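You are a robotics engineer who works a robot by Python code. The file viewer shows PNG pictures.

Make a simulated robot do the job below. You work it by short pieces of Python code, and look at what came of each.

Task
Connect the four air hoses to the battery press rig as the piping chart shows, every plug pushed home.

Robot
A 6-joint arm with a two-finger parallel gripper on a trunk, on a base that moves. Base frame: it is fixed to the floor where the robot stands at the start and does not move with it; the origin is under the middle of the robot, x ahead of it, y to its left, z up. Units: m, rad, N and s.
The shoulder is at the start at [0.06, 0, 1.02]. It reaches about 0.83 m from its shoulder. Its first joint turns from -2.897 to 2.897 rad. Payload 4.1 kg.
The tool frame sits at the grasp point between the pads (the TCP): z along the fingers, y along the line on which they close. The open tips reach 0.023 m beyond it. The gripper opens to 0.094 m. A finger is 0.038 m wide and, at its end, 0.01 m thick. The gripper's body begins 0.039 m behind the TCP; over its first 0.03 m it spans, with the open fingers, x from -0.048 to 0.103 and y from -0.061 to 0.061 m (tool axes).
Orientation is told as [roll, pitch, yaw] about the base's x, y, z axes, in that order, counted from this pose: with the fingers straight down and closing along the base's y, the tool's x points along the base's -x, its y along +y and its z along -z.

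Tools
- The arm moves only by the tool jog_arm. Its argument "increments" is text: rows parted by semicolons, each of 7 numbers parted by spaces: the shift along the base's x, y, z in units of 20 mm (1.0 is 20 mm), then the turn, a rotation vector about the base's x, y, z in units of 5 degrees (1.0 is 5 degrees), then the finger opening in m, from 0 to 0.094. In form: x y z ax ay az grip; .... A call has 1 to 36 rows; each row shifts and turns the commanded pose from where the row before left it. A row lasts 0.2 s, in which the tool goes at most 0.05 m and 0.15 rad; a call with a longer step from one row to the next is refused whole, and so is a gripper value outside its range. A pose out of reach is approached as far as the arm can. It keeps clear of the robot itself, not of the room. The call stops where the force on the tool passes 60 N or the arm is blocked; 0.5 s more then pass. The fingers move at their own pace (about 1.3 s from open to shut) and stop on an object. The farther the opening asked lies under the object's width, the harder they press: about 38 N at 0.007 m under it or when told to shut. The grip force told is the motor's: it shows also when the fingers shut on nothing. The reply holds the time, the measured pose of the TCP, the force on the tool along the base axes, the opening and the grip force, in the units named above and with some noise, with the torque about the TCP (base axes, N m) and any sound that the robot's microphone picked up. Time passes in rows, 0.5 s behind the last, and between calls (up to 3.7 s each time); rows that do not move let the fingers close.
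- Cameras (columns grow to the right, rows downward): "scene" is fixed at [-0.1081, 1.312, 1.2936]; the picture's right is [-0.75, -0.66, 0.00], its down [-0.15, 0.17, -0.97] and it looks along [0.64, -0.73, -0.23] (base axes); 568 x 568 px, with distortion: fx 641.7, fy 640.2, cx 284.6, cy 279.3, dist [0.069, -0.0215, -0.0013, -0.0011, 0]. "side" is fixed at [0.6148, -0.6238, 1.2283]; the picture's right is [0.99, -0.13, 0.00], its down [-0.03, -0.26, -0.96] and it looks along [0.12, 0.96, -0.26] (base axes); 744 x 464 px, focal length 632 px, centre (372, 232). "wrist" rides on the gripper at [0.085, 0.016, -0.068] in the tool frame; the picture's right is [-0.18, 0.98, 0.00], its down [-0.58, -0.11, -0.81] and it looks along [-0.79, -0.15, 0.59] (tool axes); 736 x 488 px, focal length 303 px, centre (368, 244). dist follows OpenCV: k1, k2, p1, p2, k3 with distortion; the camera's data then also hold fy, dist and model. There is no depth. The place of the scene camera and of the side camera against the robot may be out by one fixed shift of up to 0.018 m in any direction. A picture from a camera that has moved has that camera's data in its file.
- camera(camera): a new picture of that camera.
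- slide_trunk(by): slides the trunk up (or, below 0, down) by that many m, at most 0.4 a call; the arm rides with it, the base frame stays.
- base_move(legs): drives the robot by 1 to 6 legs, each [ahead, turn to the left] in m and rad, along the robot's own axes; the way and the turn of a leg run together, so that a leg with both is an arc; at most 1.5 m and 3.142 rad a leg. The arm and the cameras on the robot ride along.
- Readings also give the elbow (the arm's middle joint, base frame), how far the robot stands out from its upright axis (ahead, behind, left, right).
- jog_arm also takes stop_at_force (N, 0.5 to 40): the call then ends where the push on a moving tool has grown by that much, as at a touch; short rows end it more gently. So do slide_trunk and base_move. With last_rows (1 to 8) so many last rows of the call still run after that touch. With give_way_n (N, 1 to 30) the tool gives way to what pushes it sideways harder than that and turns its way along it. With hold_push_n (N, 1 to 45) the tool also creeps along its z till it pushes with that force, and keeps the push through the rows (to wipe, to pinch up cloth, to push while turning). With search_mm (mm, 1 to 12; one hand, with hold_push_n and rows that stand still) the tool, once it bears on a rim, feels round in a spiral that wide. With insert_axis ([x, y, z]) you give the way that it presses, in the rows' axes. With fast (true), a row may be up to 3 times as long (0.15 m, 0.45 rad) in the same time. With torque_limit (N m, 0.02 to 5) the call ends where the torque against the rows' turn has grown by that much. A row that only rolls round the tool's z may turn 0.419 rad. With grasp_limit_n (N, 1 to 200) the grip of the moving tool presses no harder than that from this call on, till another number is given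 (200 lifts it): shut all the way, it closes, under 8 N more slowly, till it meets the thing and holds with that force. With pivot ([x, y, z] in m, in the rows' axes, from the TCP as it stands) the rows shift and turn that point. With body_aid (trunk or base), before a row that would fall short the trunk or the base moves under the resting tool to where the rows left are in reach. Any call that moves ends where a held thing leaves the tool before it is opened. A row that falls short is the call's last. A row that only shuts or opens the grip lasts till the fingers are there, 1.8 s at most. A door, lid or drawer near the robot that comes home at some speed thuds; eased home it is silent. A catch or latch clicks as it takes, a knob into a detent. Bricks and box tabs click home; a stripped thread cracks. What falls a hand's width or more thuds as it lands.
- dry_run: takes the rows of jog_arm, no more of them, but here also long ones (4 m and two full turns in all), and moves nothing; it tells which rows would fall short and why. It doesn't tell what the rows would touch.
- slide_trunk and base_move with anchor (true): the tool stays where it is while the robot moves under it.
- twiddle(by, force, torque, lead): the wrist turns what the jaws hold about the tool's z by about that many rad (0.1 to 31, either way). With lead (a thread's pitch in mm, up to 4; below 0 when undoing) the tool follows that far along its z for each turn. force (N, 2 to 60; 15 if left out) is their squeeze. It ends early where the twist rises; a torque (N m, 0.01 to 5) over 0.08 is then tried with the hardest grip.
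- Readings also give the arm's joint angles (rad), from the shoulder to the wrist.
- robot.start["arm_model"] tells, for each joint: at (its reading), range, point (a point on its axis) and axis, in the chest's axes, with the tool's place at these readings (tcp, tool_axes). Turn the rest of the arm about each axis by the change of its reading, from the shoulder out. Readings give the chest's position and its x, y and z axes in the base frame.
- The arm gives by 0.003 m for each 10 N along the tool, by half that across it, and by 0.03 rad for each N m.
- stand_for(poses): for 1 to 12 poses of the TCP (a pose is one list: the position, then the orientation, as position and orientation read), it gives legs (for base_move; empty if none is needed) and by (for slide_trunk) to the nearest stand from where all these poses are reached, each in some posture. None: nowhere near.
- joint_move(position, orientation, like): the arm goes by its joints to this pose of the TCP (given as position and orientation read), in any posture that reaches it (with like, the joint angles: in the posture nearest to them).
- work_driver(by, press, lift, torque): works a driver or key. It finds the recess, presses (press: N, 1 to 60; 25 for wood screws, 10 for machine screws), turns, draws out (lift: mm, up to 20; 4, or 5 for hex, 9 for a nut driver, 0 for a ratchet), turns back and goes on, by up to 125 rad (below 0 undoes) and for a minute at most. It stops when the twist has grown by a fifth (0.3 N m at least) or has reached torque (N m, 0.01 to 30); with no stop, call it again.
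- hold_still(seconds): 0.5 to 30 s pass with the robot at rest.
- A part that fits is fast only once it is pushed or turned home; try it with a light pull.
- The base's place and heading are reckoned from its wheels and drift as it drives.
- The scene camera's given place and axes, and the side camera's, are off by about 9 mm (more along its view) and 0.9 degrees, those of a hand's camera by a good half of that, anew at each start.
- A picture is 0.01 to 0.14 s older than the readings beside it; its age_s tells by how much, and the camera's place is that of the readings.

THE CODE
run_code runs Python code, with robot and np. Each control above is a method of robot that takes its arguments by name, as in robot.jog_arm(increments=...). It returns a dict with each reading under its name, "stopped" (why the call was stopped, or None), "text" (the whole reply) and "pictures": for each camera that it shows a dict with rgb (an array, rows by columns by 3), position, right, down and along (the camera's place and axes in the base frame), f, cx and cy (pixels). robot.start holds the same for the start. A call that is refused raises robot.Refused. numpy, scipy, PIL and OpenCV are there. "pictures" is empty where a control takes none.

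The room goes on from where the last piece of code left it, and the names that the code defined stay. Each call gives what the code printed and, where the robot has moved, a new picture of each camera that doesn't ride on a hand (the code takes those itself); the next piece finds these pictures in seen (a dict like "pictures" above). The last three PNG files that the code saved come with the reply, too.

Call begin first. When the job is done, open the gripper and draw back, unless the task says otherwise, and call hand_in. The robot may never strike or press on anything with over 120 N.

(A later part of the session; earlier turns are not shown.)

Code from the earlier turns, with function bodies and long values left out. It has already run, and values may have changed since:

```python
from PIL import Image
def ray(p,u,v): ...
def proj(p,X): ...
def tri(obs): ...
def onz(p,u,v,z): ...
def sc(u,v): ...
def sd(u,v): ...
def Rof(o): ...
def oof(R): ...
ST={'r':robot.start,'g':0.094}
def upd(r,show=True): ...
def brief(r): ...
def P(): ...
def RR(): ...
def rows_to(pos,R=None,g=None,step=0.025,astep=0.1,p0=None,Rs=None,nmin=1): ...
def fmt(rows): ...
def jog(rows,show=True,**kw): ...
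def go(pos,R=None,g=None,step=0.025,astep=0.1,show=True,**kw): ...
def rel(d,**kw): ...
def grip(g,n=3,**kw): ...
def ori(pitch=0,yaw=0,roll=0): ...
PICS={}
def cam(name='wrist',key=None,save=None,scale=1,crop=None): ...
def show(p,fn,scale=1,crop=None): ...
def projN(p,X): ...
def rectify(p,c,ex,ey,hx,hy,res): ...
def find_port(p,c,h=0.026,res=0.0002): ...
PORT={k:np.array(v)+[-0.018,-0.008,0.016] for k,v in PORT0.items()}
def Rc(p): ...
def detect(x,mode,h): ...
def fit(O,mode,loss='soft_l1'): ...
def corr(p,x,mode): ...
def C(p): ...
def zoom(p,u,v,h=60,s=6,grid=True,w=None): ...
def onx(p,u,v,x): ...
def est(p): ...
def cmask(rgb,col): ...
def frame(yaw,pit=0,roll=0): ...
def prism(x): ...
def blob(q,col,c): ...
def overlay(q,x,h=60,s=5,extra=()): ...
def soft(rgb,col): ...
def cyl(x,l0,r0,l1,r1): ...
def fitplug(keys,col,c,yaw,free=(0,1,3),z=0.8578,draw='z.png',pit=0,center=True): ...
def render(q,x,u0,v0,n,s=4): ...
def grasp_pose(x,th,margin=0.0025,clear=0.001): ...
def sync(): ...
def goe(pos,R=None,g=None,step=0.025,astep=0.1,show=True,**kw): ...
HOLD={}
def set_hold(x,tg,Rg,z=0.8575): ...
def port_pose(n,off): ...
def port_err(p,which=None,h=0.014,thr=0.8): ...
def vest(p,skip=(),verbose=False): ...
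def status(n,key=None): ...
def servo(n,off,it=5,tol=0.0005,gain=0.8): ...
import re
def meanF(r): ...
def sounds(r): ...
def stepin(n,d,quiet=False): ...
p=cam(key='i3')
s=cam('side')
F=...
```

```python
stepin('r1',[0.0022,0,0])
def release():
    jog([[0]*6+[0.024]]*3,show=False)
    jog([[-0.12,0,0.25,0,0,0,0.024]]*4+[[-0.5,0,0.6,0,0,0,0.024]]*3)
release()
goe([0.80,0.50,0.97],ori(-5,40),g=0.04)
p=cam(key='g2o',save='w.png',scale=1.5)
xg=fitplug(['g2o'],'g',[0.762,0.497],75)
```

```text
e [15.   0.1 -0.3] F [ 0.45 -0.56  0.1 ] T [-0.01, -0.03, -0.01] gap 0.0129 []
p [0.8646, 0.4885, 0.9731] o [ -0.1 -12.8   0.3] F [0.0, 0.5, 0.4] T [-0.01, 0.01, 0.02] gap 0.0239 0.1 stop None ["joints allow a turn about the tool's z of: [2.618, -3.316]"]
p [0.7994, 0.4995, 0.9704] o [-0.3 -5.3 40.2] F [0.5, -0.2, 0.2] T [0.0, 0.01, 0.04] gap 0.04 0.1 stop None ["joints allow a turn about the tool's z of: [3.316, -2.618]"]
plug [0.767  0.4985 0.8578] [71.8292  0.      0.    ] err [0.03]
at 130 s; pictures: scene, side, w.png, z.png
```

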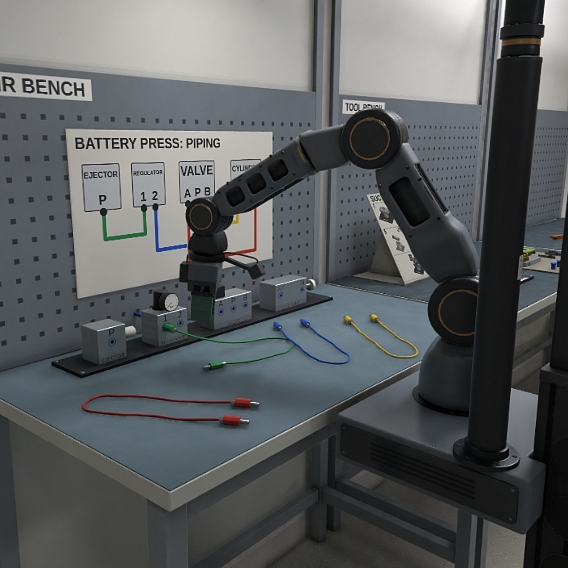

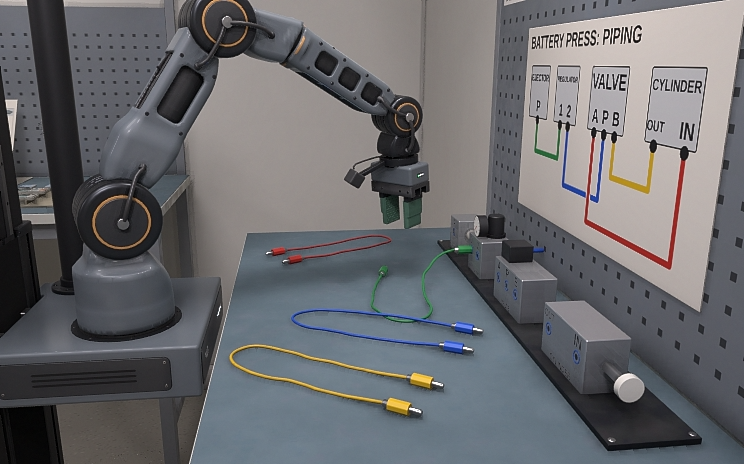

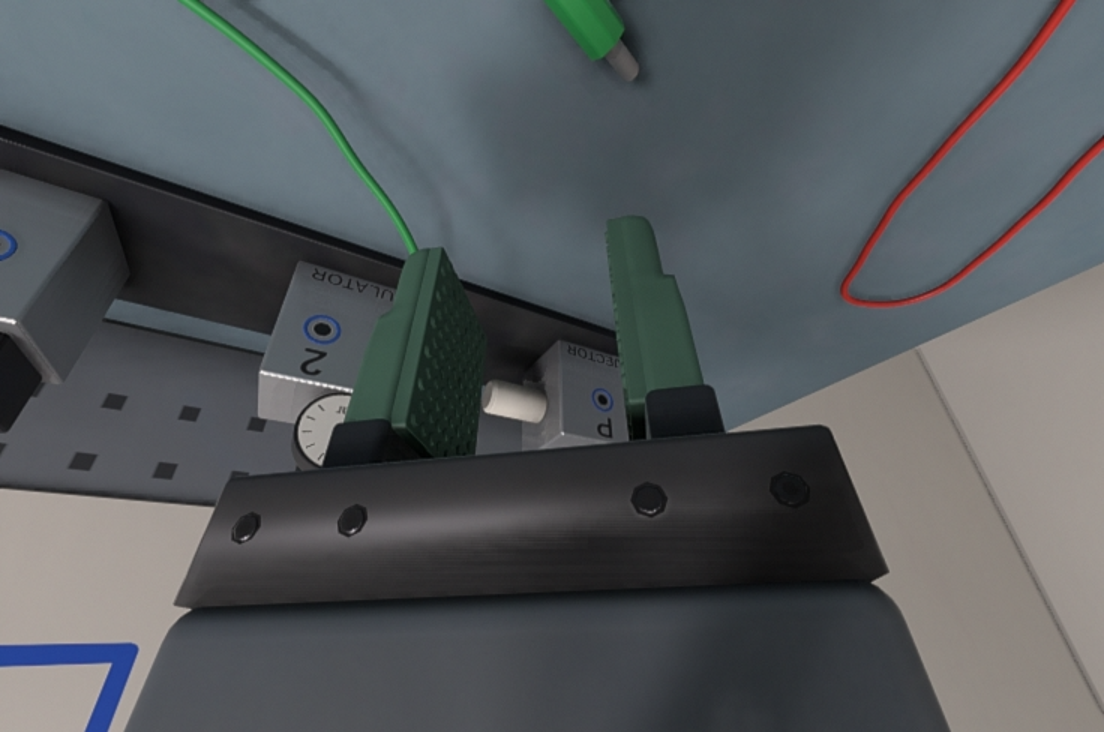

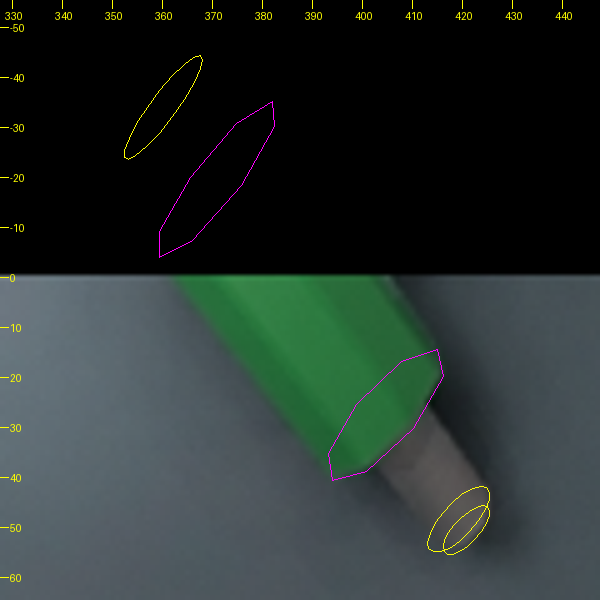

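```python
def hover(x,col,key,th=13,h=0.045,g=0.032):
    gp,gR=grasp_pose(x,th)
    goe(gp+[0,0,h],gR,g=g,step=0.015,show=False)
    p=cam(key=key+'a')
    return fitplug([key+'a'],col,x[:2],np.degrees(x[3]),center=False,z=x[2])
def pick(x,col,key,th=13,g=0.032,lift=0.05):
    gp,gR=grasp_pose(x,th)
    goe(gp+[0,0,0.016],gR,g=g,step=0.008,show=False)
    cam(key=key+'b');x=fitplug([key+'b'],col,x[:2],np.degrees(x[3]),center=False,draw=None,z=x[2])
    gp,gR=grasp_pose(x,th)
    r=goe(gp+[0,0,0.004],gR,step=0.004,show=False,stop_at_force=5)
    if not r['stopped']: r=jog([[0,0,-0.03,0,0,0,g]]*20,stop_at_force=3,show=False)
    t,R=sync();print('touch',t,'want',gp,r['stopped'] is not None)
    if abs(t[2]-(gp[2]-0.001))>0.002: print('UNEXPECTED touch height');return None
    d=gp-t;d[2]=0.0008
    jog([list(d/0.02)+[0,0,0,0.024]]+[[0]*6+[0.024]]*2,show=False)
    p=cam(key=key+'c');x=fitplug([key+'c'],col,x[:2],np.degrees(x[3]),center=False,draw=None,z=x[2])
    t0,R0_=est(p)
    jog([[0]*6+[0.0]]*4,show=False)
    p=cam(key=key+'d');tg,Rg=est(p);print(t0,tg)
    x=x.copy();x[:3]+=(tg-t0)*[1,1,0]*0.5
    set_hold(x,tg-(tg-t0)*[0,0,0.5],Rg)
    n=int(np.ceil((lift-0.01)/0.012))
    jog([[0,0,0.25,0,0,0,0]]*2+[[0,0,(lift-0.01)/n/0.02,0,0,0,0]]*n)
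    cam(key=key+'e')
    Image.fromarray(np.hstack([zoom(PICS[k],362,205,50,4) for k in (key+'c',key+'d',key+'e','g1e')])).save('z.png')
    return x
xg=hover(xg,'g','g2')
xg=pick(xg,'g','g2')
```

```text
plug [0.7668 0.4983 0.8578] [71.6182  0.      0.    ] err [0.12]
plug [0.7674 0.4982 0.8578] [70.9514  0.      0.    ] err [0.22]
touch [0.7624 0.4845 0.8766] want [0.7631 0.4857 0.8785] True
plug [0.7679 0.4988 0.8578] [70.5127  0.      0.    ] err [0.34]
[0.7645 0.4857 0.8783] [0.7645 0.4858 0.8783]
lateral before centring 0.0008762769148293601 -0.5268220875187346
{'c': array([-0.0083,  0.    ,  0.0233]), 'a': array([-0.9739,  0.    ,  0.2271]), 'tip': array([-0.0356,  0.    ,  0.0296]), 'th': np.float64(13.127472392077854)}
p [0.7651, 0.4849, 0.9287] o [  0.5 -13.1  71. ] F [-0.4, -0.3, 0.1] T [0.02, -0.02, 0.02] gap 0.0127 38.7 stop None ["joints allow a turn about the tool's z of: [4.014, -1.745]"]
at 141 s; pictures: scene, side, z.png
```

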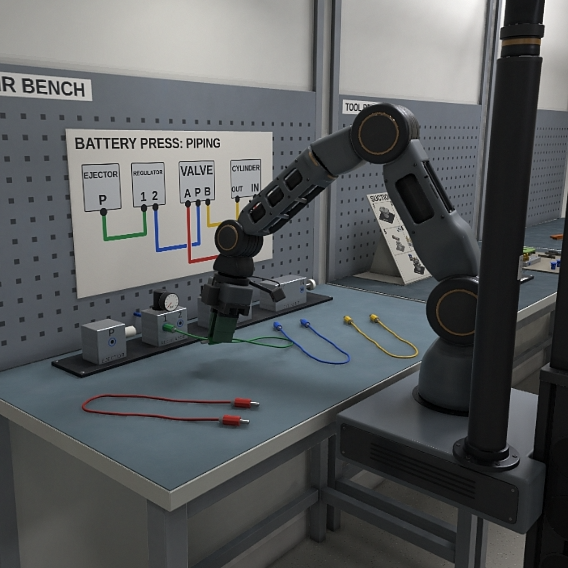

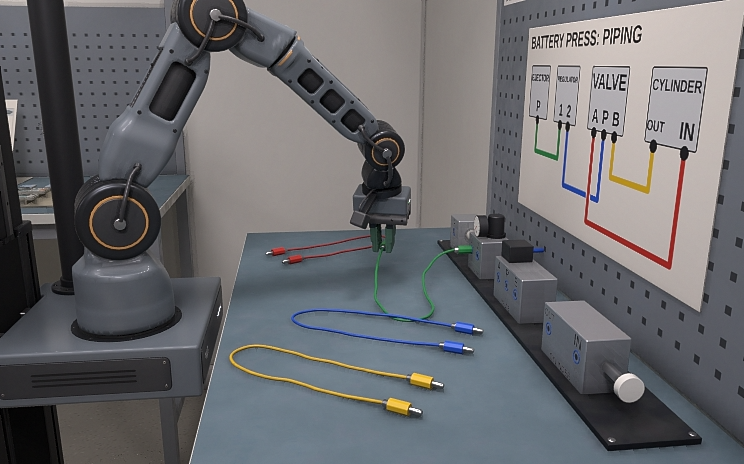

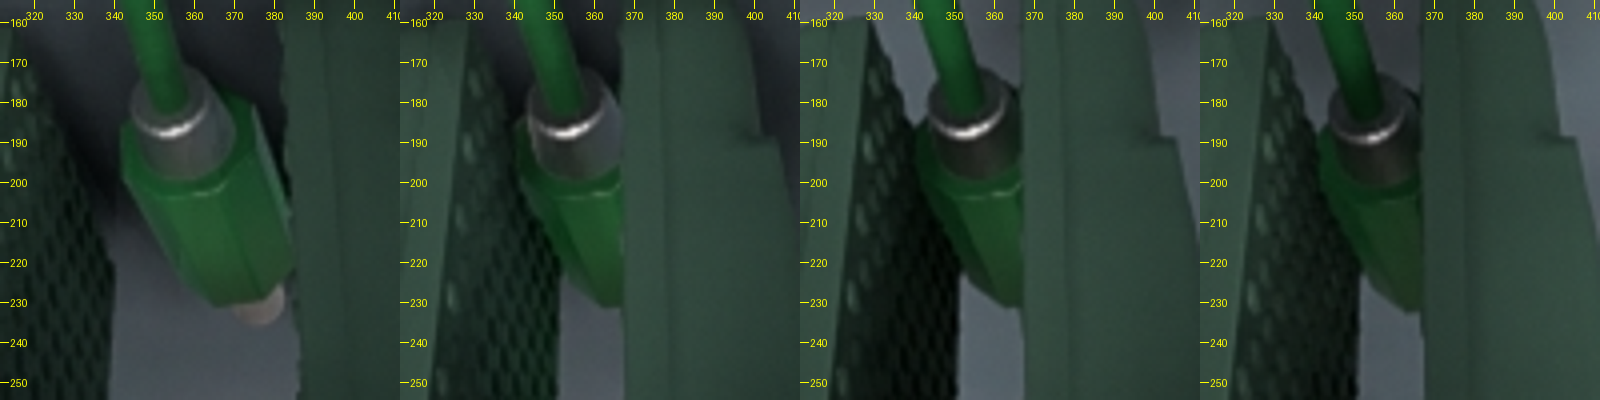

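```python
pp,pR=port_pose('ejP',-0.022)
print(robot.dry_run(increments=fmt(rows_to(pp,pR)))['text'])
pp,pR=port_pose('ejP',0.05)
goe(pp+[0,0,0.008],pR,step=0.01,astep=0.08)
pp,pR=port_pose('ejP',0.015)
goe(pp,pR,step=0.008)
p,e=servo('ejP',0.005,it=3,tol=0.0007,gain=0.6)
show(p,'w.png',1.5)
```

```text
every row is in reach
p [0.8393, 0.6196, 0.926] o [  0.  -12.8  -0.2] F [0.5, -0.3, 0.3] T [-0.01, 0.0, 0.01] gap 0.0127 38.0 stop None ["joints allow a turn about the tool's z of: [2.269, -3.665]"]
p [0.8739, 0.6176, 0.9171] o [  0.  -13.3   0.3] F [0.9, 0.0, -0.7] T [-0.03, -0.02, 0.0] gap 0.0127 38.3 stop None ["joints allow a turn about the tool's z of: [2.269, -3.491]"]
  rings ['r2'] shift mm [ 0.  -0.1  0.3] res [-0.   0.1]
tip-port mm [-16.   -0.1  -1.3] axis [1.    0.005 0.002]
  rings ['r2'] shift mm [-0.2  0.1 -0.6] res [-0.  -0.2]
tip-port mm [-5.   0.1  1.4] axis [1.    0.004 0.002]
  rings ['r2'] shift mm [ 0.4  0.4 -0.2] res [ 0.1 -0. ]
tip-port mm [-5.1  0.4  0. ] axis [1.    0.005 0.004]
at 147 s; pictures: scene, side, w.png
```

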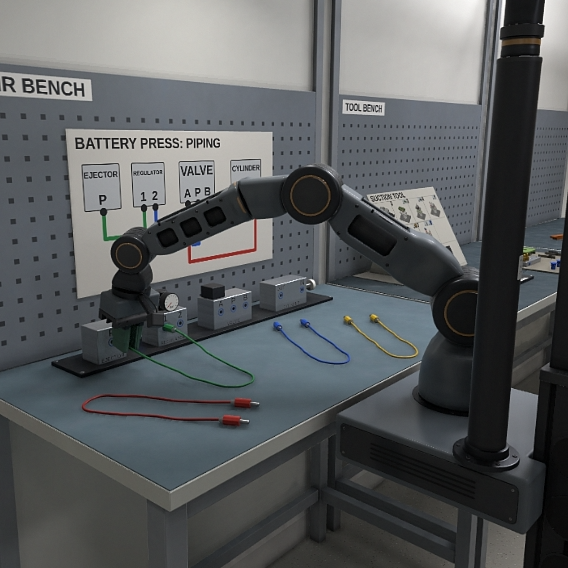

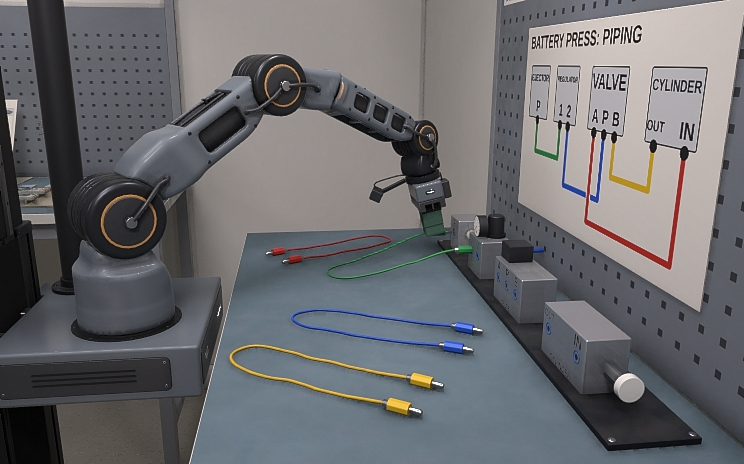

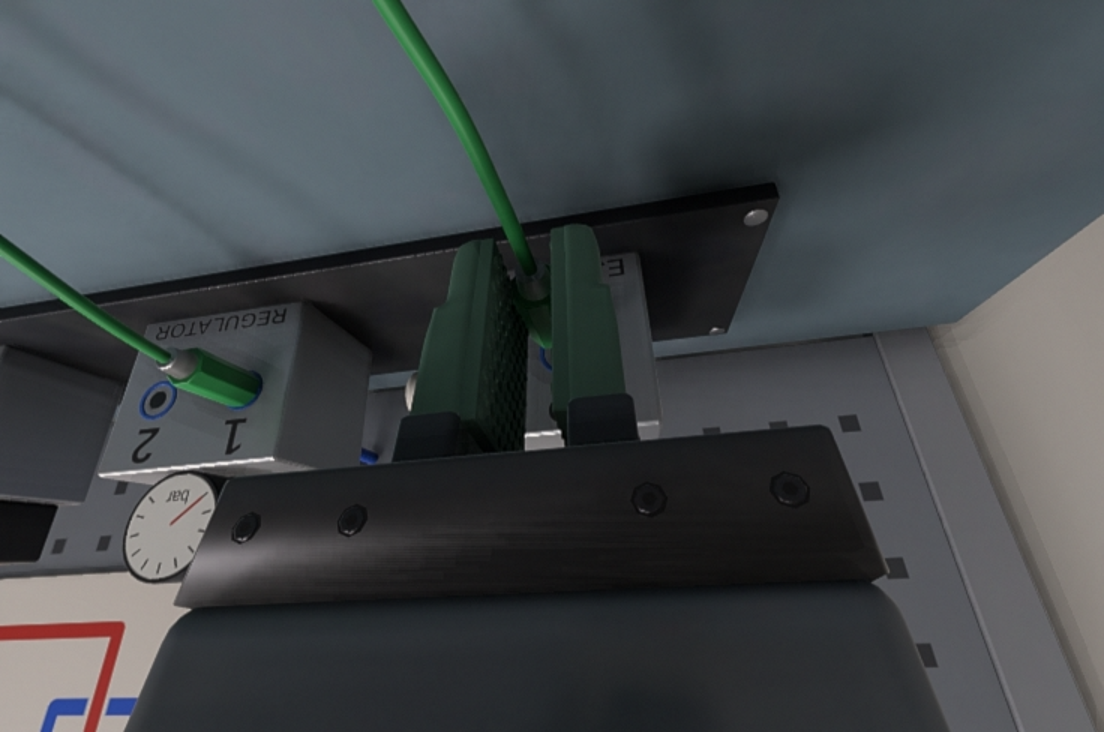

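```python
def enter(n):
    r=jog([[0.05,0,0,0,0,0,0]]*18,stop_at_force=5,show=False)
    p,e,R=status(n);print(r['stopped'] is not None,sounds(r)[:1])
    return e
def home(n):
    snap=False;F=np.zeros(3);e=np.zeros(3)
    for i in range(24):
        lat=np.clip(F[1:]*0.00012,-0.0006,0.0006)*(np.abs(F[1:])>2.5)
        e,F,r=stepin(n,[0.0015 if not snap else 0.001,lat[0],lat[1]])
        if any('snap' in s or 'click' in s for s in sounds(r)): snap=True
        if snap and F[0]<-19: break
        if F[0]<-28 or abs(F[1])>10 or abs(F[2])>12 or r['stopped']: print('ABORT');return False
    if not snap: print('NO SNAP');return False
    e0=e.copy();print('pull')
    for i in range(14):
        e,F,r=stepin(n,[-0.002 if F[0]<-4 else -0.001,0,0])
        if F[0]>4.5 or e[0]<e0[0]-0.002: break
    ok=F[0]>4.5 and e[0]>e0[0]-0.0015
    if ok: stepin(n,[F[0]*0.00033,0,0])
    print('holds',ok);return ok
e=enter('ejP')
if e[0]>0.003:
    ok=home('ejP')
p=cam();s=cam('side');Image.fromarray(np.hstack([zoom(s,445,220,50,7),zoom(p,362,205,50,7)])).save('z.png')
```

```text
rings ['r2'] shift mm [-0.1 -0.  -0.1] res [-0. -0.]
tip-port mm [ 4.8 -0.  -0.7] axis [1.    0.006 0.004]
True ["stopped in row 12: the force on the tool changed by as much as was asked; the commanded pose now lies on the row's line, as far along as the tool got"]
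e [ 4.9  0.1 -0.4] F [-4.83  0.85  1.  ] T [0.04, 0.06, 0.03] gap 0.0127 []
e [ 6.1  0.4 -0.2] F [-4.38  0.74  0.31] T [0.06, 0.06, 0.04] gap 0.0127 []
e [ 7.2  0.2 -0.2] F [-3.96  1.24 -0.05] T [0.01, 0.09, 0.06] gap 0.0127 []
e [ 7.7  0.9 -0.3] F [-5.58  0.46 -0.1 ] T [0.0, 0.1, 0.01] gap 0.0127 []
e [ 8.9 -0.4 -0.6] F [-7.5   1.35  0.12] T [-0.01, 0.12, 0.05] gap 0.0127 []
e [ 9.6 -0.  -0.4] F [-10.94   0.65   0.9 ] T [0.01, 0.19, 0.03] gap 0.0127 []
e [10.  -0.  -0.4] F [-13.77  -0.4    0.71] T [0.02, 0.26, 0.03] gap 0.0127 []
e [10.5 -0.  -0.3] F [-15.92   0.09   2.3 ] T [0.0, 0.26, 0.02] gap 0.0127 []
e [14.2 -0.1 -0.4] F [-12.35   0.3    1.8 ] T [0.02, 0.21, 0.01] gap 0.0127 ['heard: snap']
e [14.2 -0.1 -0.4] F [-11.63   0.11   1.92] T [0.03, 0.14, 0.03] gap 0.0127 []
e [14.2  0.9 -0.2] F [-15.22   0.4   -0.01] T [-0.01, 0.23, -0.01] gap 0.0127 []
e [14.2  0.9 -0.2] F [-15.16   0.47   0.29] T [0.02, 0.25, -0.01] gap 0.0127 []
e [14.4  0.5 -0.2] F [-20.43  -0.54   0.76] T [-0.02, 0.28, -0.05] gap 0.0127 []
pull
e [14.4  0.5 -0.3] F [-16.95   0.7   -0.16] T [0.03, 0.28, 0.0] gap 0.0127 []
e [14.4  0.6 -0.5] F [-7.42  3.37 -0.12] T [0.02, 0.14, 0.08] gap 0.0127 []
e [14.4  0.5 -0.3] F [-2.77  2.92  0.1 ] T [0.04, 0.09, 0.09] gap 0.0127 []
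e [14.4  0.5 -0.3] F [-1.87  1.93  0.37] T [0.07, 0.04, 0.05] gap 0.0127 []
e [14.4  0.5 -0.3] F [ 0.47  3.05 -0.21] T [0.08, 0.02, 0.1] gap 0.0127 []
e [14.3  0.5 -0.3] F [ 1.79  2.61 -0.06] T [0.04, -0.01, 0.08] gap 0.0127 []
e [14.3  0.5 -0.1] F [ 5.51  2.63 -0.38] T [0.04, -0.08, 0.09] gap 0.0127 []
e [13.7  1.1  0.1] F [ 2.45  1.36 -1.29] T [0.06, -0.03, 0.09] gap 0.0127 []
holds True
at 169 s; pictures: scene, side, z.png
```

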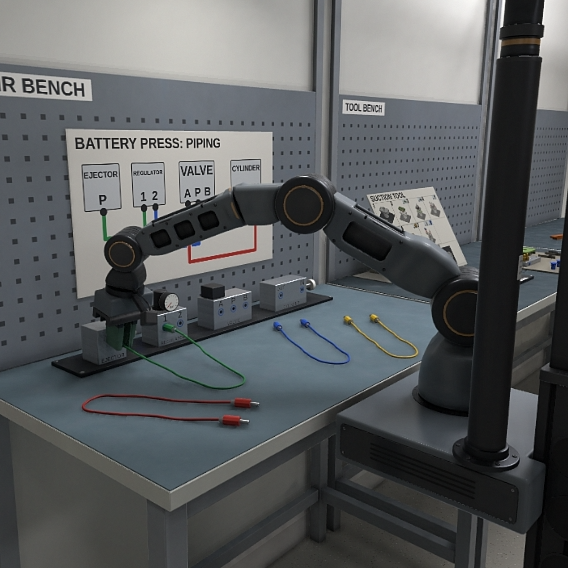

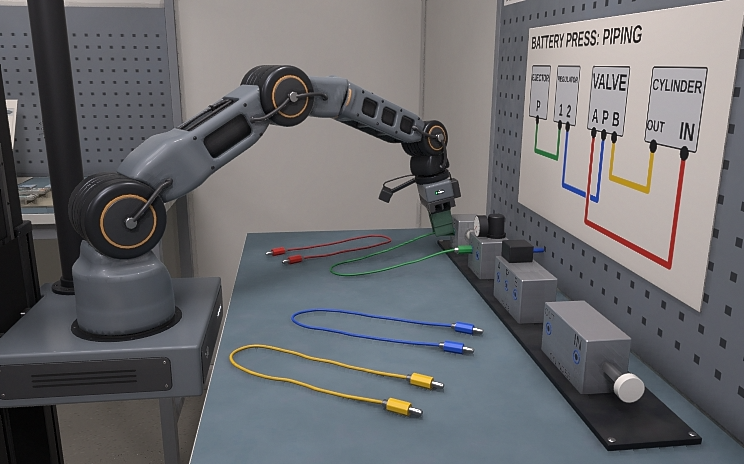

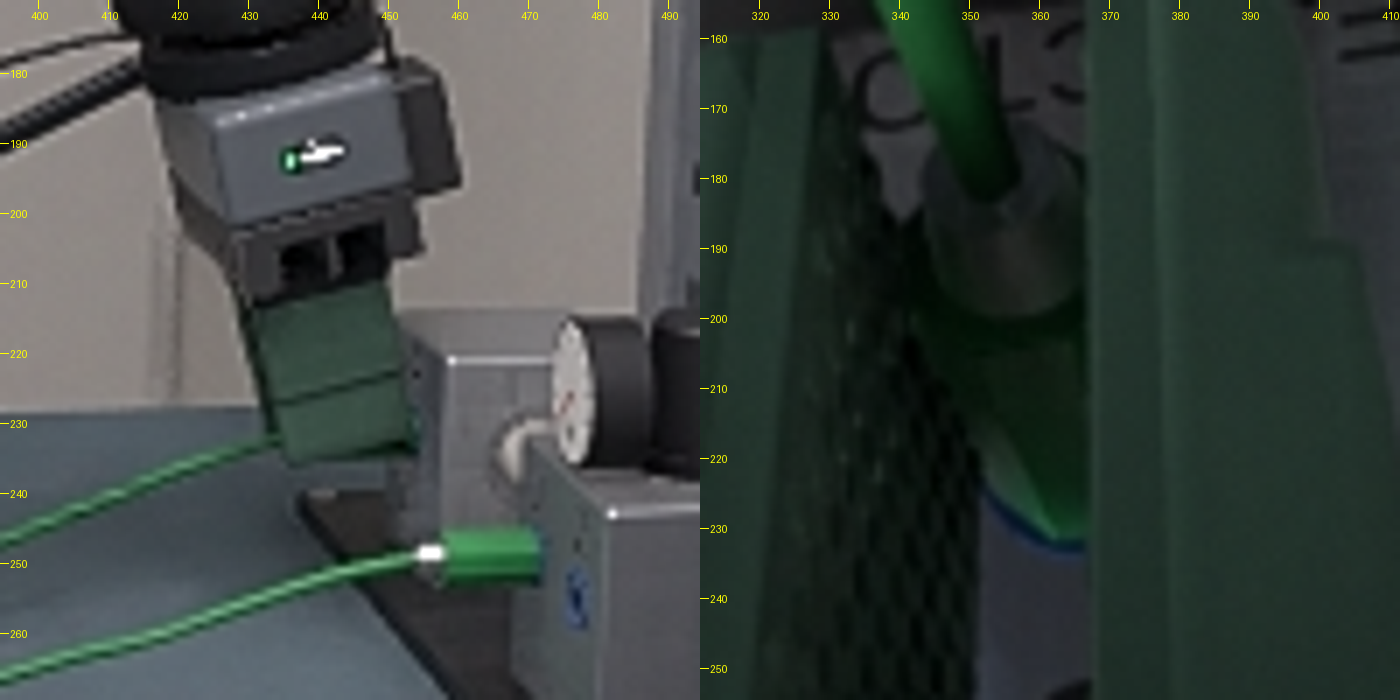

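```python
release()
goe([0.82,0.50,0.99],ori(-13,0),g=0.04,show=False)
cam(key='chk1',save='w0.png',scale=1.5)
goe([0.835,0.21,0.97],ori(-5,-20))
p=cam(key='b1o',save='w.png',scale=1.5)
xb1=fitplug(['b1o'],'b',[0.85,0.219],-30)
xb2=fitplug(['b1o'],'b',[0.817,0.159],-30,draw=None)
```

```text
p [0.8638, 0.6186, 0.9753] o [  0.  -13.4   0.5] F [0.5, -0.7, 0.5] T [0.04, -0.02, -0.01] gap 0.0238 0.0 stop None ["joints allow a turn about the tool's z of: [2.269, -3.491]"]
p [0.8353, 0.2099, 0.9692] o [  0.2  -4.6 -20.1] F [0.3, -0.2, -0.1] T [-0.02, 0.03, 0.01] gap 0.0396 0.0 stop None ["joints allow a turn about the tool's z of: [2.793, -3.142]"]
plug [0.8492 0.2258 0.8578] [-32.5672   0.       0.    ] err [0.09]
plug [0.8173 0.1639 0.8578] [-27.3885   0.       0.    ] err [0.09]
at 177 s; pictures: scene, side, w0.png, w.png, z.png
```

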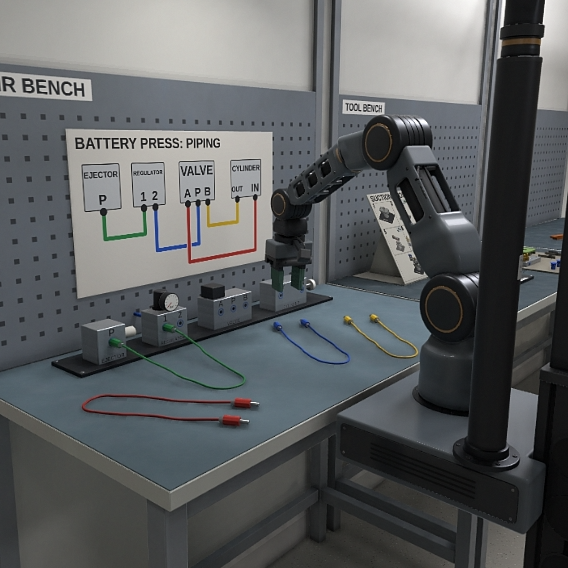

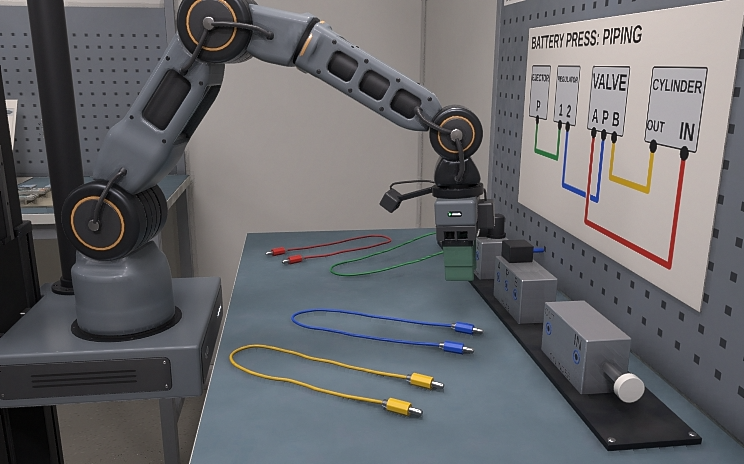

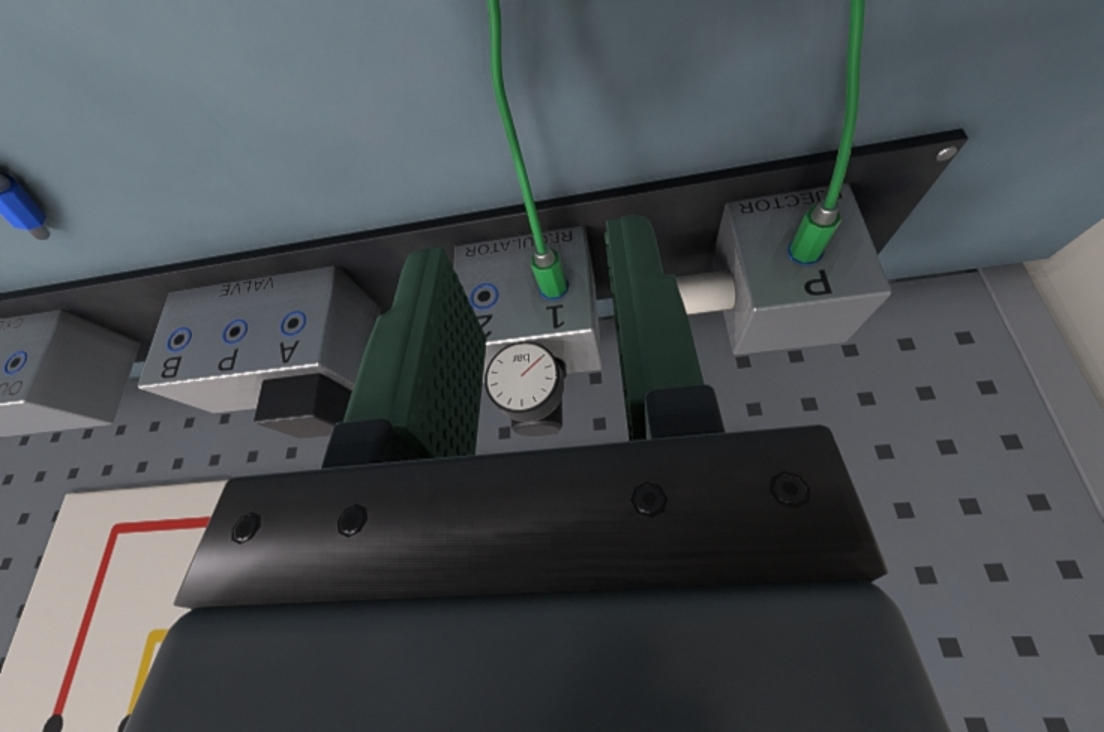

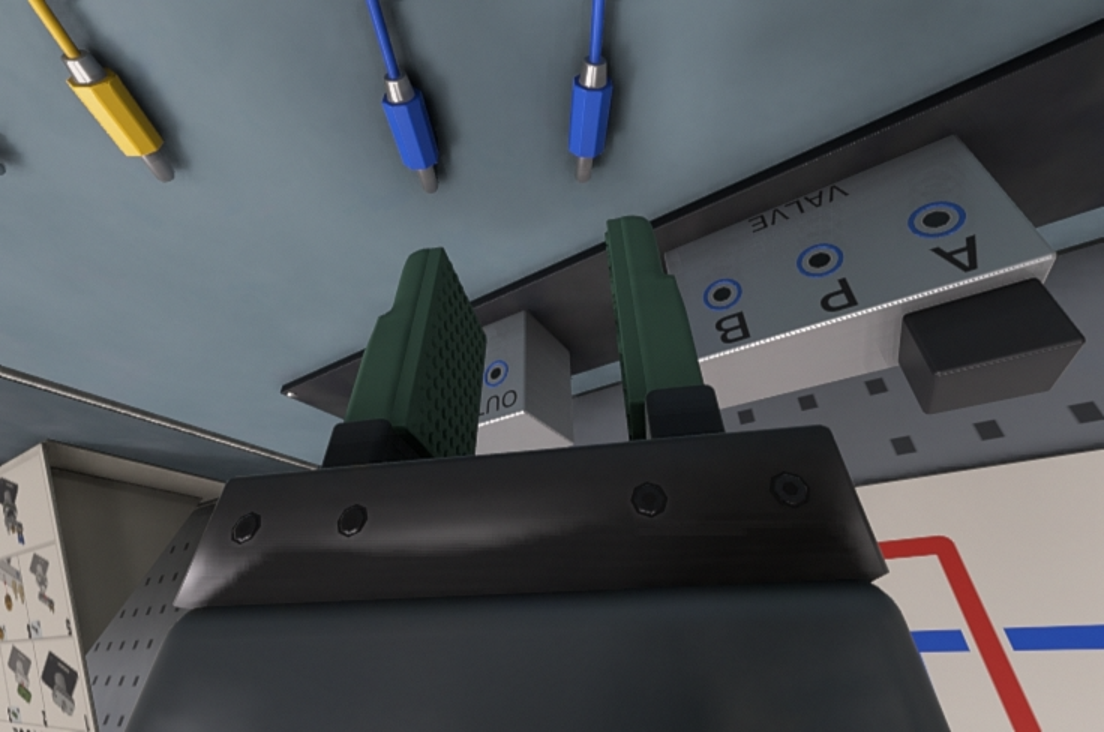

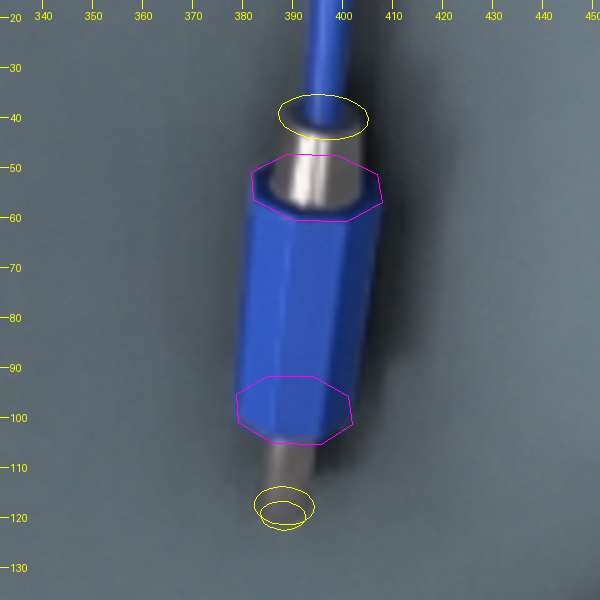

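```python
xb1=hover(xb1,'b','b1')
xb1=pick(xb1,'b','b1')
```

```text
plug [0.8495 0.2255 0.8578] [-32.3746   0.       0.    ] err [0.09]
plug [0.8497 0.2263 0.8578] [-32.1605   0.       0.    ] err [0.13]
touch [0.8371 0.2359 0.8775] want [0.8386 0.2333 0.8785] True
plug [0.8478 0.2265 0.8578] [-32.0805   0.       0.    ] err [0.17]
[0.8376 0.2322 0.8778] [0.8376 0.2323 0.8777]
lateral before centring 0.0003807671979265388 -0.53516860523225
{'c': array([-0.0066,  0.    ,  0.0224]), 'a': array([-0.9722,  0.    ,  0.234 ]), 'tip': array([-0.0338,  0.    ,  0.029 ]), 'th': np.float64(13.53353357504202)}
p [0.8373, 0.2331, 0.9292] o [  0.3 -13.6 -31.6] F [-0.2, 0.1, 0.0] T [-0.03, 0.03, -0.02] gap 0.013 38.2 stop None ["joints allow a turn about the tool's z of: [2.443, -3.491]"]
at 187 s; pictures: scene, side, z.png
```

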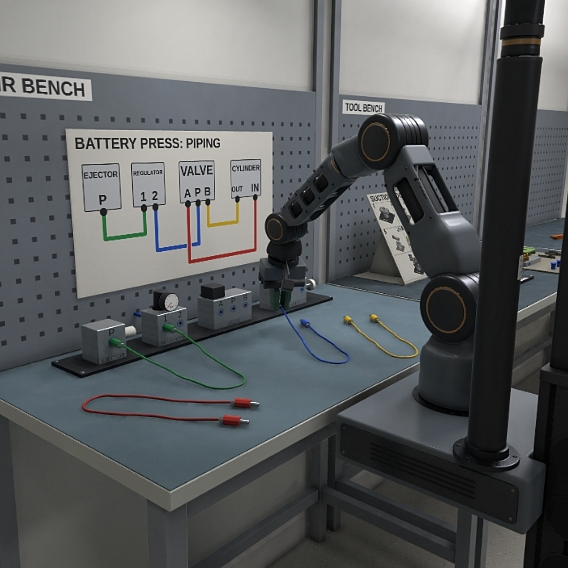

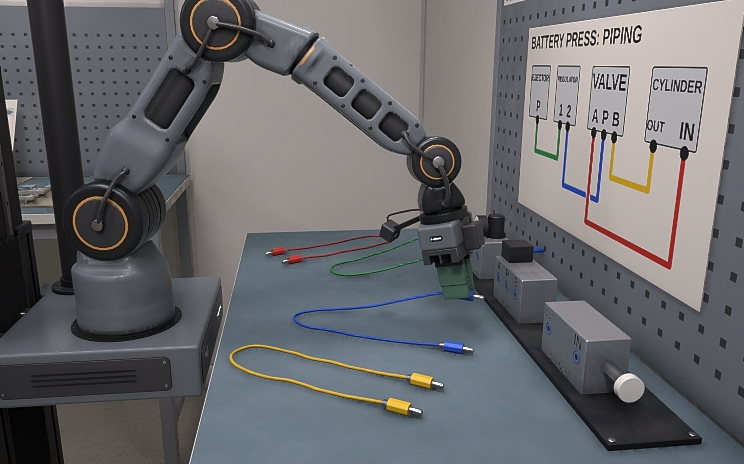

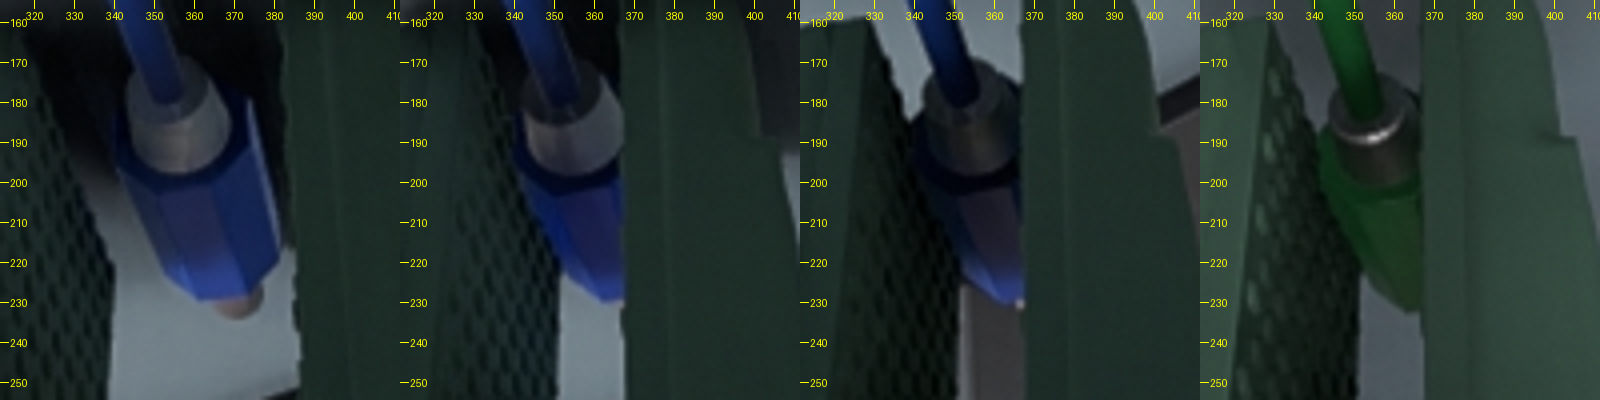

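```python
def carry(n,dz=0.02,off=0.05):
    pp,pR=port_pose(n,off)
    goe(pp+[0,0,dz],pR,step=0.01,astep=0.08)
    pp,pR=port_pose(n,0.015)
    goe(pp,pR,step=0.006)
    p,e=servo(n,0.005,it=3,tol=0.0007,gain=0.6)
    show(p,'w.png',1.5)
    return p
p=carry('r2')
```

```text
p [0.8434, 0.449, 0.935] o [ -0.3 -13.2  -0.1] F [0.0, 0.7, 0.7] T [0.0, 0.01, 0.01] gap 0.013 38.4 stop None ["joints allow a turn about the tool's z of: [2.618, -3.316]"]
p [0.8778, 0.4471, 0.918] o [  0.2 -13.5  -0.2] F [-0.1, 0.2, -0.4] T [-0.02, 0.01, -0.01] gap 0.013 38.1 stop None ["joints allow a turn about the tool's z of: [2.618, -3.316]"]
  rings ['vA', 'vP', 'vB'] shift mm [ 0.1  0.4 -0.1] res [ 0.3 -0.1 -0.1 -0.1 -0.   0.1]
tip-port mm [-14.5  -0.9  -0.3] axis [ 1.    -0.001 -0.   ]
  rings ['vA', 'vP', 'vB'] shift mm [-0.2  0.1 -0.2] res [ 0.2 -0.3 -0.2  0.   0.   0.2]
tip-port mm [-5.6  0.3  0.4] axis [ 1.    -0.002 -0.   ]
at 195 s; pictures: scene, side, w.png
```

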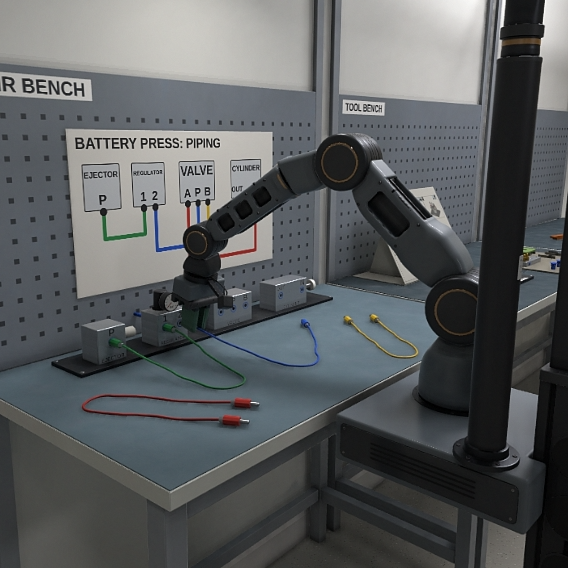

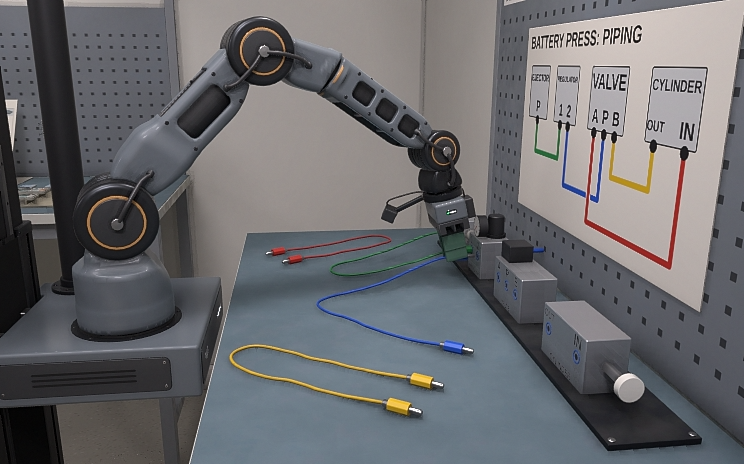

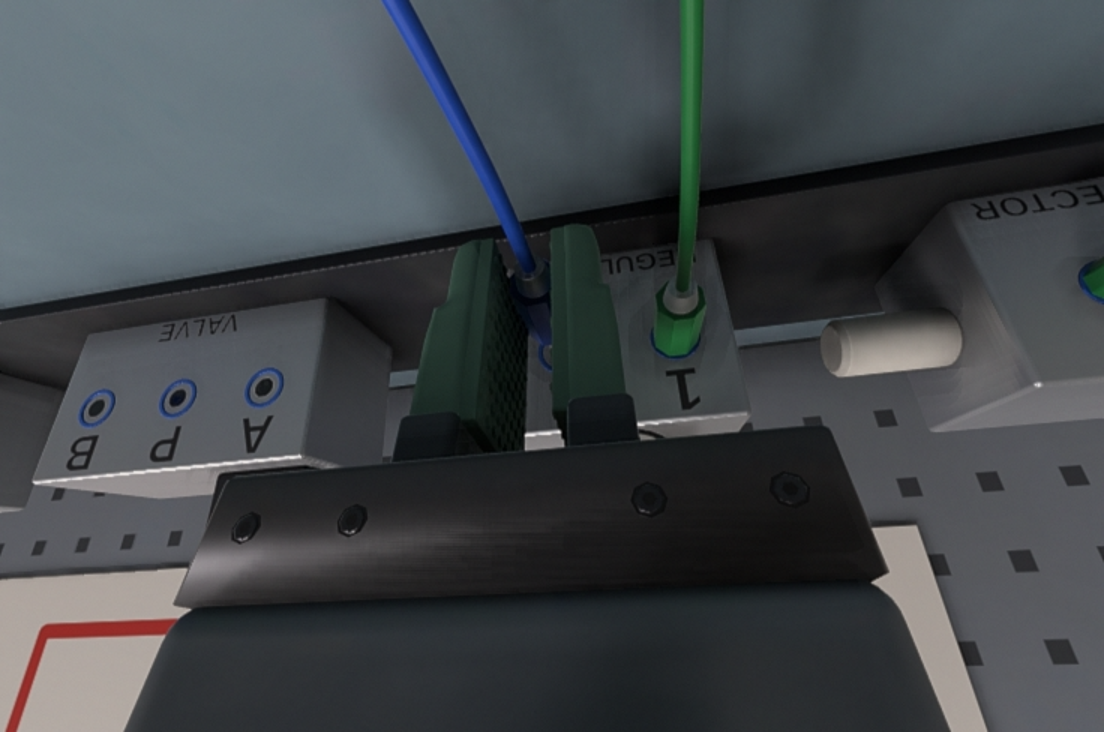

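```python
e=enter('r2')
if e[0]>0.003:
    ok=home('r2')
p=cam();s=cam('side');Image.fromarray(np.hstack([zoom(s,465,235,50,7),zoom(p,362,205,50,7)])).save('z.png')
```

```text
rings ['vA', 'vP', 'vB'] shift mm [-0.1 -0.2  0.5] res [ 0.1 -0.  -0.3 -0.   0.1  0.2]
tip-port mm [3.6 0.5 0.4] axis [ 1.    -0.002 -0.008]
True ["stopped in row 13: the force on the tool changed by as much as was asked; the commanded pose now lies on the row's line, as far along as the tool got"]
e [4.1 0.1 0.2] F [-3.64  0.21 -1.68] T [0.03, 0.15, 0.03] gap 0.013 []
e [4.3 0.1 0.1] F [-5.59 -1.25 -2.  ] T [-0.02, 0.23, -0.03] gap 0.013 []
e [6.2 0.3 0.2] F [-3.94 -0.98 -2.06] T [-0.01, 0.13, -0.04] gap 0.013 []
e [7.3 0.2 0.3] F [-4.01 -0.35 -2.38] T [0.03, 0.17, 0.0] gap 0.013 []
e [8.1 0.3 0.3] F [-7.43 -0.96 -1.54] T [-0.02, 0.24, -0.03] gap 0.013 []
e [ 9.1 -0.2  0.1] F [-10.34  -0.29   0.18] T [-0.02, 0.19, -0.01] gap 0.013 []
e [ 9.4 -0.1 -0. ] F [-11.87  -0.58  -0.42] T [0.01, 0.27, 0.0] gap 0.013 []
e [10.3  0.2  0.2] F [-16.55  -0.19   0.95] T [-0.02, 0.28, 0.01] gap 0.013 []
e [12.8  0.3  0.3] F [-11.75   0.61  -1.91] T [-0.01, 0.3, 0.02] gap 0.013 ['heard: snap']
e [14.1  0.1  0. ] F [-11.82  -0.05  -1.74] T [0.01, 0.27, -0.01] gap 0.013 []
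e [14.6 -0.5 -0.2] F [-13.02  -1.07  -1.48] T [-0.04, 0.29, -0.03] gap 0.013 []
e [14.3 -0.1 -0. ] F [-16.39  -1.48  -1.14] T [-0.03, 0.32, -0.06] gap 0.013 []
e [14.3 -0.1 -0. ] F [-20.65  -1.42   1.17] T [-0.02, 0.3, -0.01] gap 0.013 []
pull
e [14.2 -0.1  0.2] F [-17.07  -1.13  -1.53] T [-0.04, 0.28, 0.01] gap 0.013 []
e [14.2 -0.2 -0.1] F [-11.61   0.    -0.09] T [-0.01, 0.21, 0.05] gap 0.013 []
e [14.3 -0.2  0. ] F [-5.87  1.36 -0.65] T [0.02, 0.13, 0.07] gap 0.013 []
e [14.8 -0.4  0. ] F [ 0.05  0.72 -0.38] T [0.02, 0.01, 0.02] gap 0.013 []
e [14.3 -0.1  0.1] F [2.17 1.11 0.04] T [-0.01, -0.01, 0.03] gap 0.013 []
e [14.2 -0.1  0.1] F [ 5.87  1.83 -0.57] T [0.02, -0.08, 0.07] gap 0.013 []
e [13.9  0.2  0.2] F [-0.92  1.18  0.74] T [0.06, 0.02, 0.06] gap 0.013 []
holds True
at 216 s; pictures: scene, side, z.png
```

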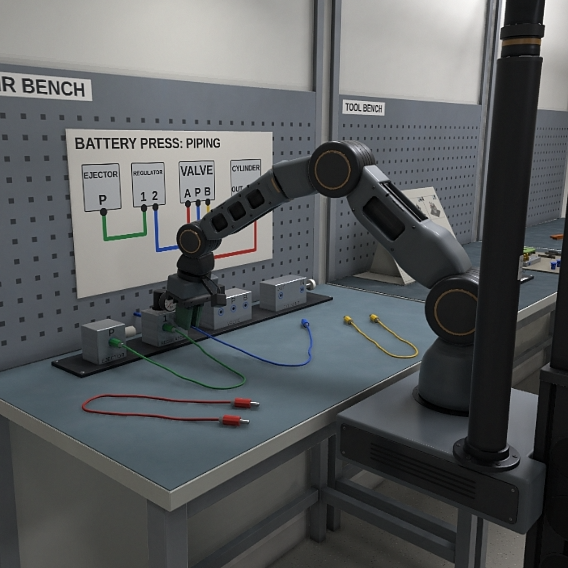

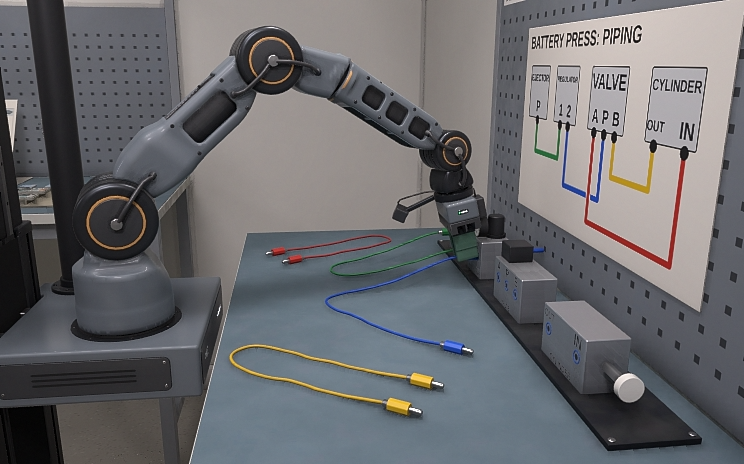

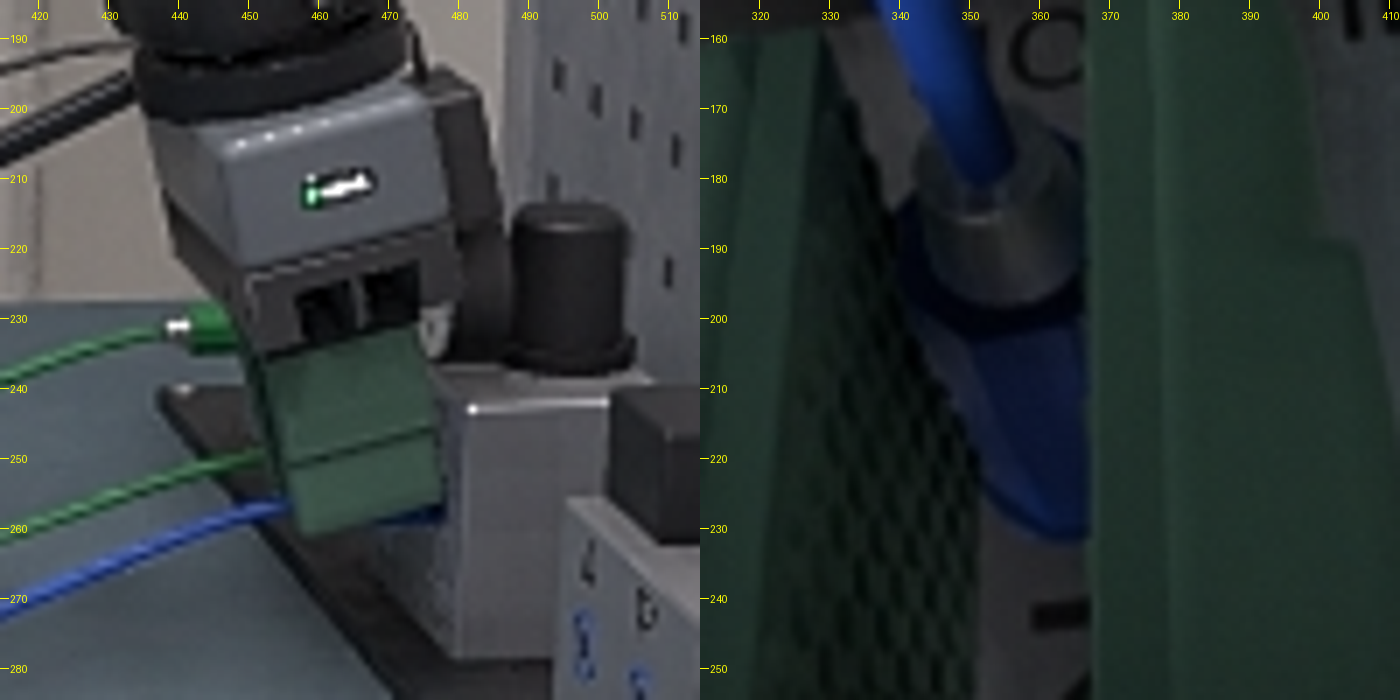

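```python
release()
goe([0.81,0.17,0.97],ori(-5,-25),g=0.032,show=False)
p=cam(key='b2o',save='w.png',scale=1.5)
xb2=fitplug(['b2o'],'b',xb2[:2],-30)
xb2=hover(xb2,'b','b2')
xb2=pick(xb2,'b','b2')
```

```text
p [0.8656, 0.4469, 0.9766] o [  0.4 -13.6   0.1] F [-0.3, -0.5, 0.9] T [0.02, 0.01, -0.01] gap 0.0237 0.2 stop None ["joints allow a turn about the tool's z of: [2.618, -3.316]"]
plug [0.8166 0.1638 0.8578] [-38.6152   0.       0.    ] err [0.1]
plug [0.8167 0.1639 0.8578] [-38.9973   0.       0.    ] err [0.08]
plug [0.8164 0.1634 0.8578] [-39.1461   0.       0.    ] err [0.13]
touch [0.8065 0.173  0.8763] want [0.8062 0.1717 0.8785] True
plug [0.8177 0.1648 0.8578] [-39.4266   0.       0.    ] err [0.18]
[0.8081 0.1736 0.8779] [0.8076 0.1733 0.8779]
lateral before centring -0.0005057096049578732 -0.392607793696743
{'c': array([-0.0083,  0.    ,  0.0228]), 'a': array([-0.9753,  0.    ,  0.221 ]), 'tip': array([-0.0356,  0.    ,  0.029 ]), 'th': np.float64(12.766837162229333)}
p [0.8069, 0.1717, 0.9275] o [ -0.1 -12.8 -39. ] F [-0.1, 0.6, -0.9] T [0.0, 0.01, 0.03] gap 0.0129 37.6 stop None ["joints allow a turn about the tool's z of: [2.443, -3.491]"]
at 232 s; pictures: scene, side, w.png, z.png
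```

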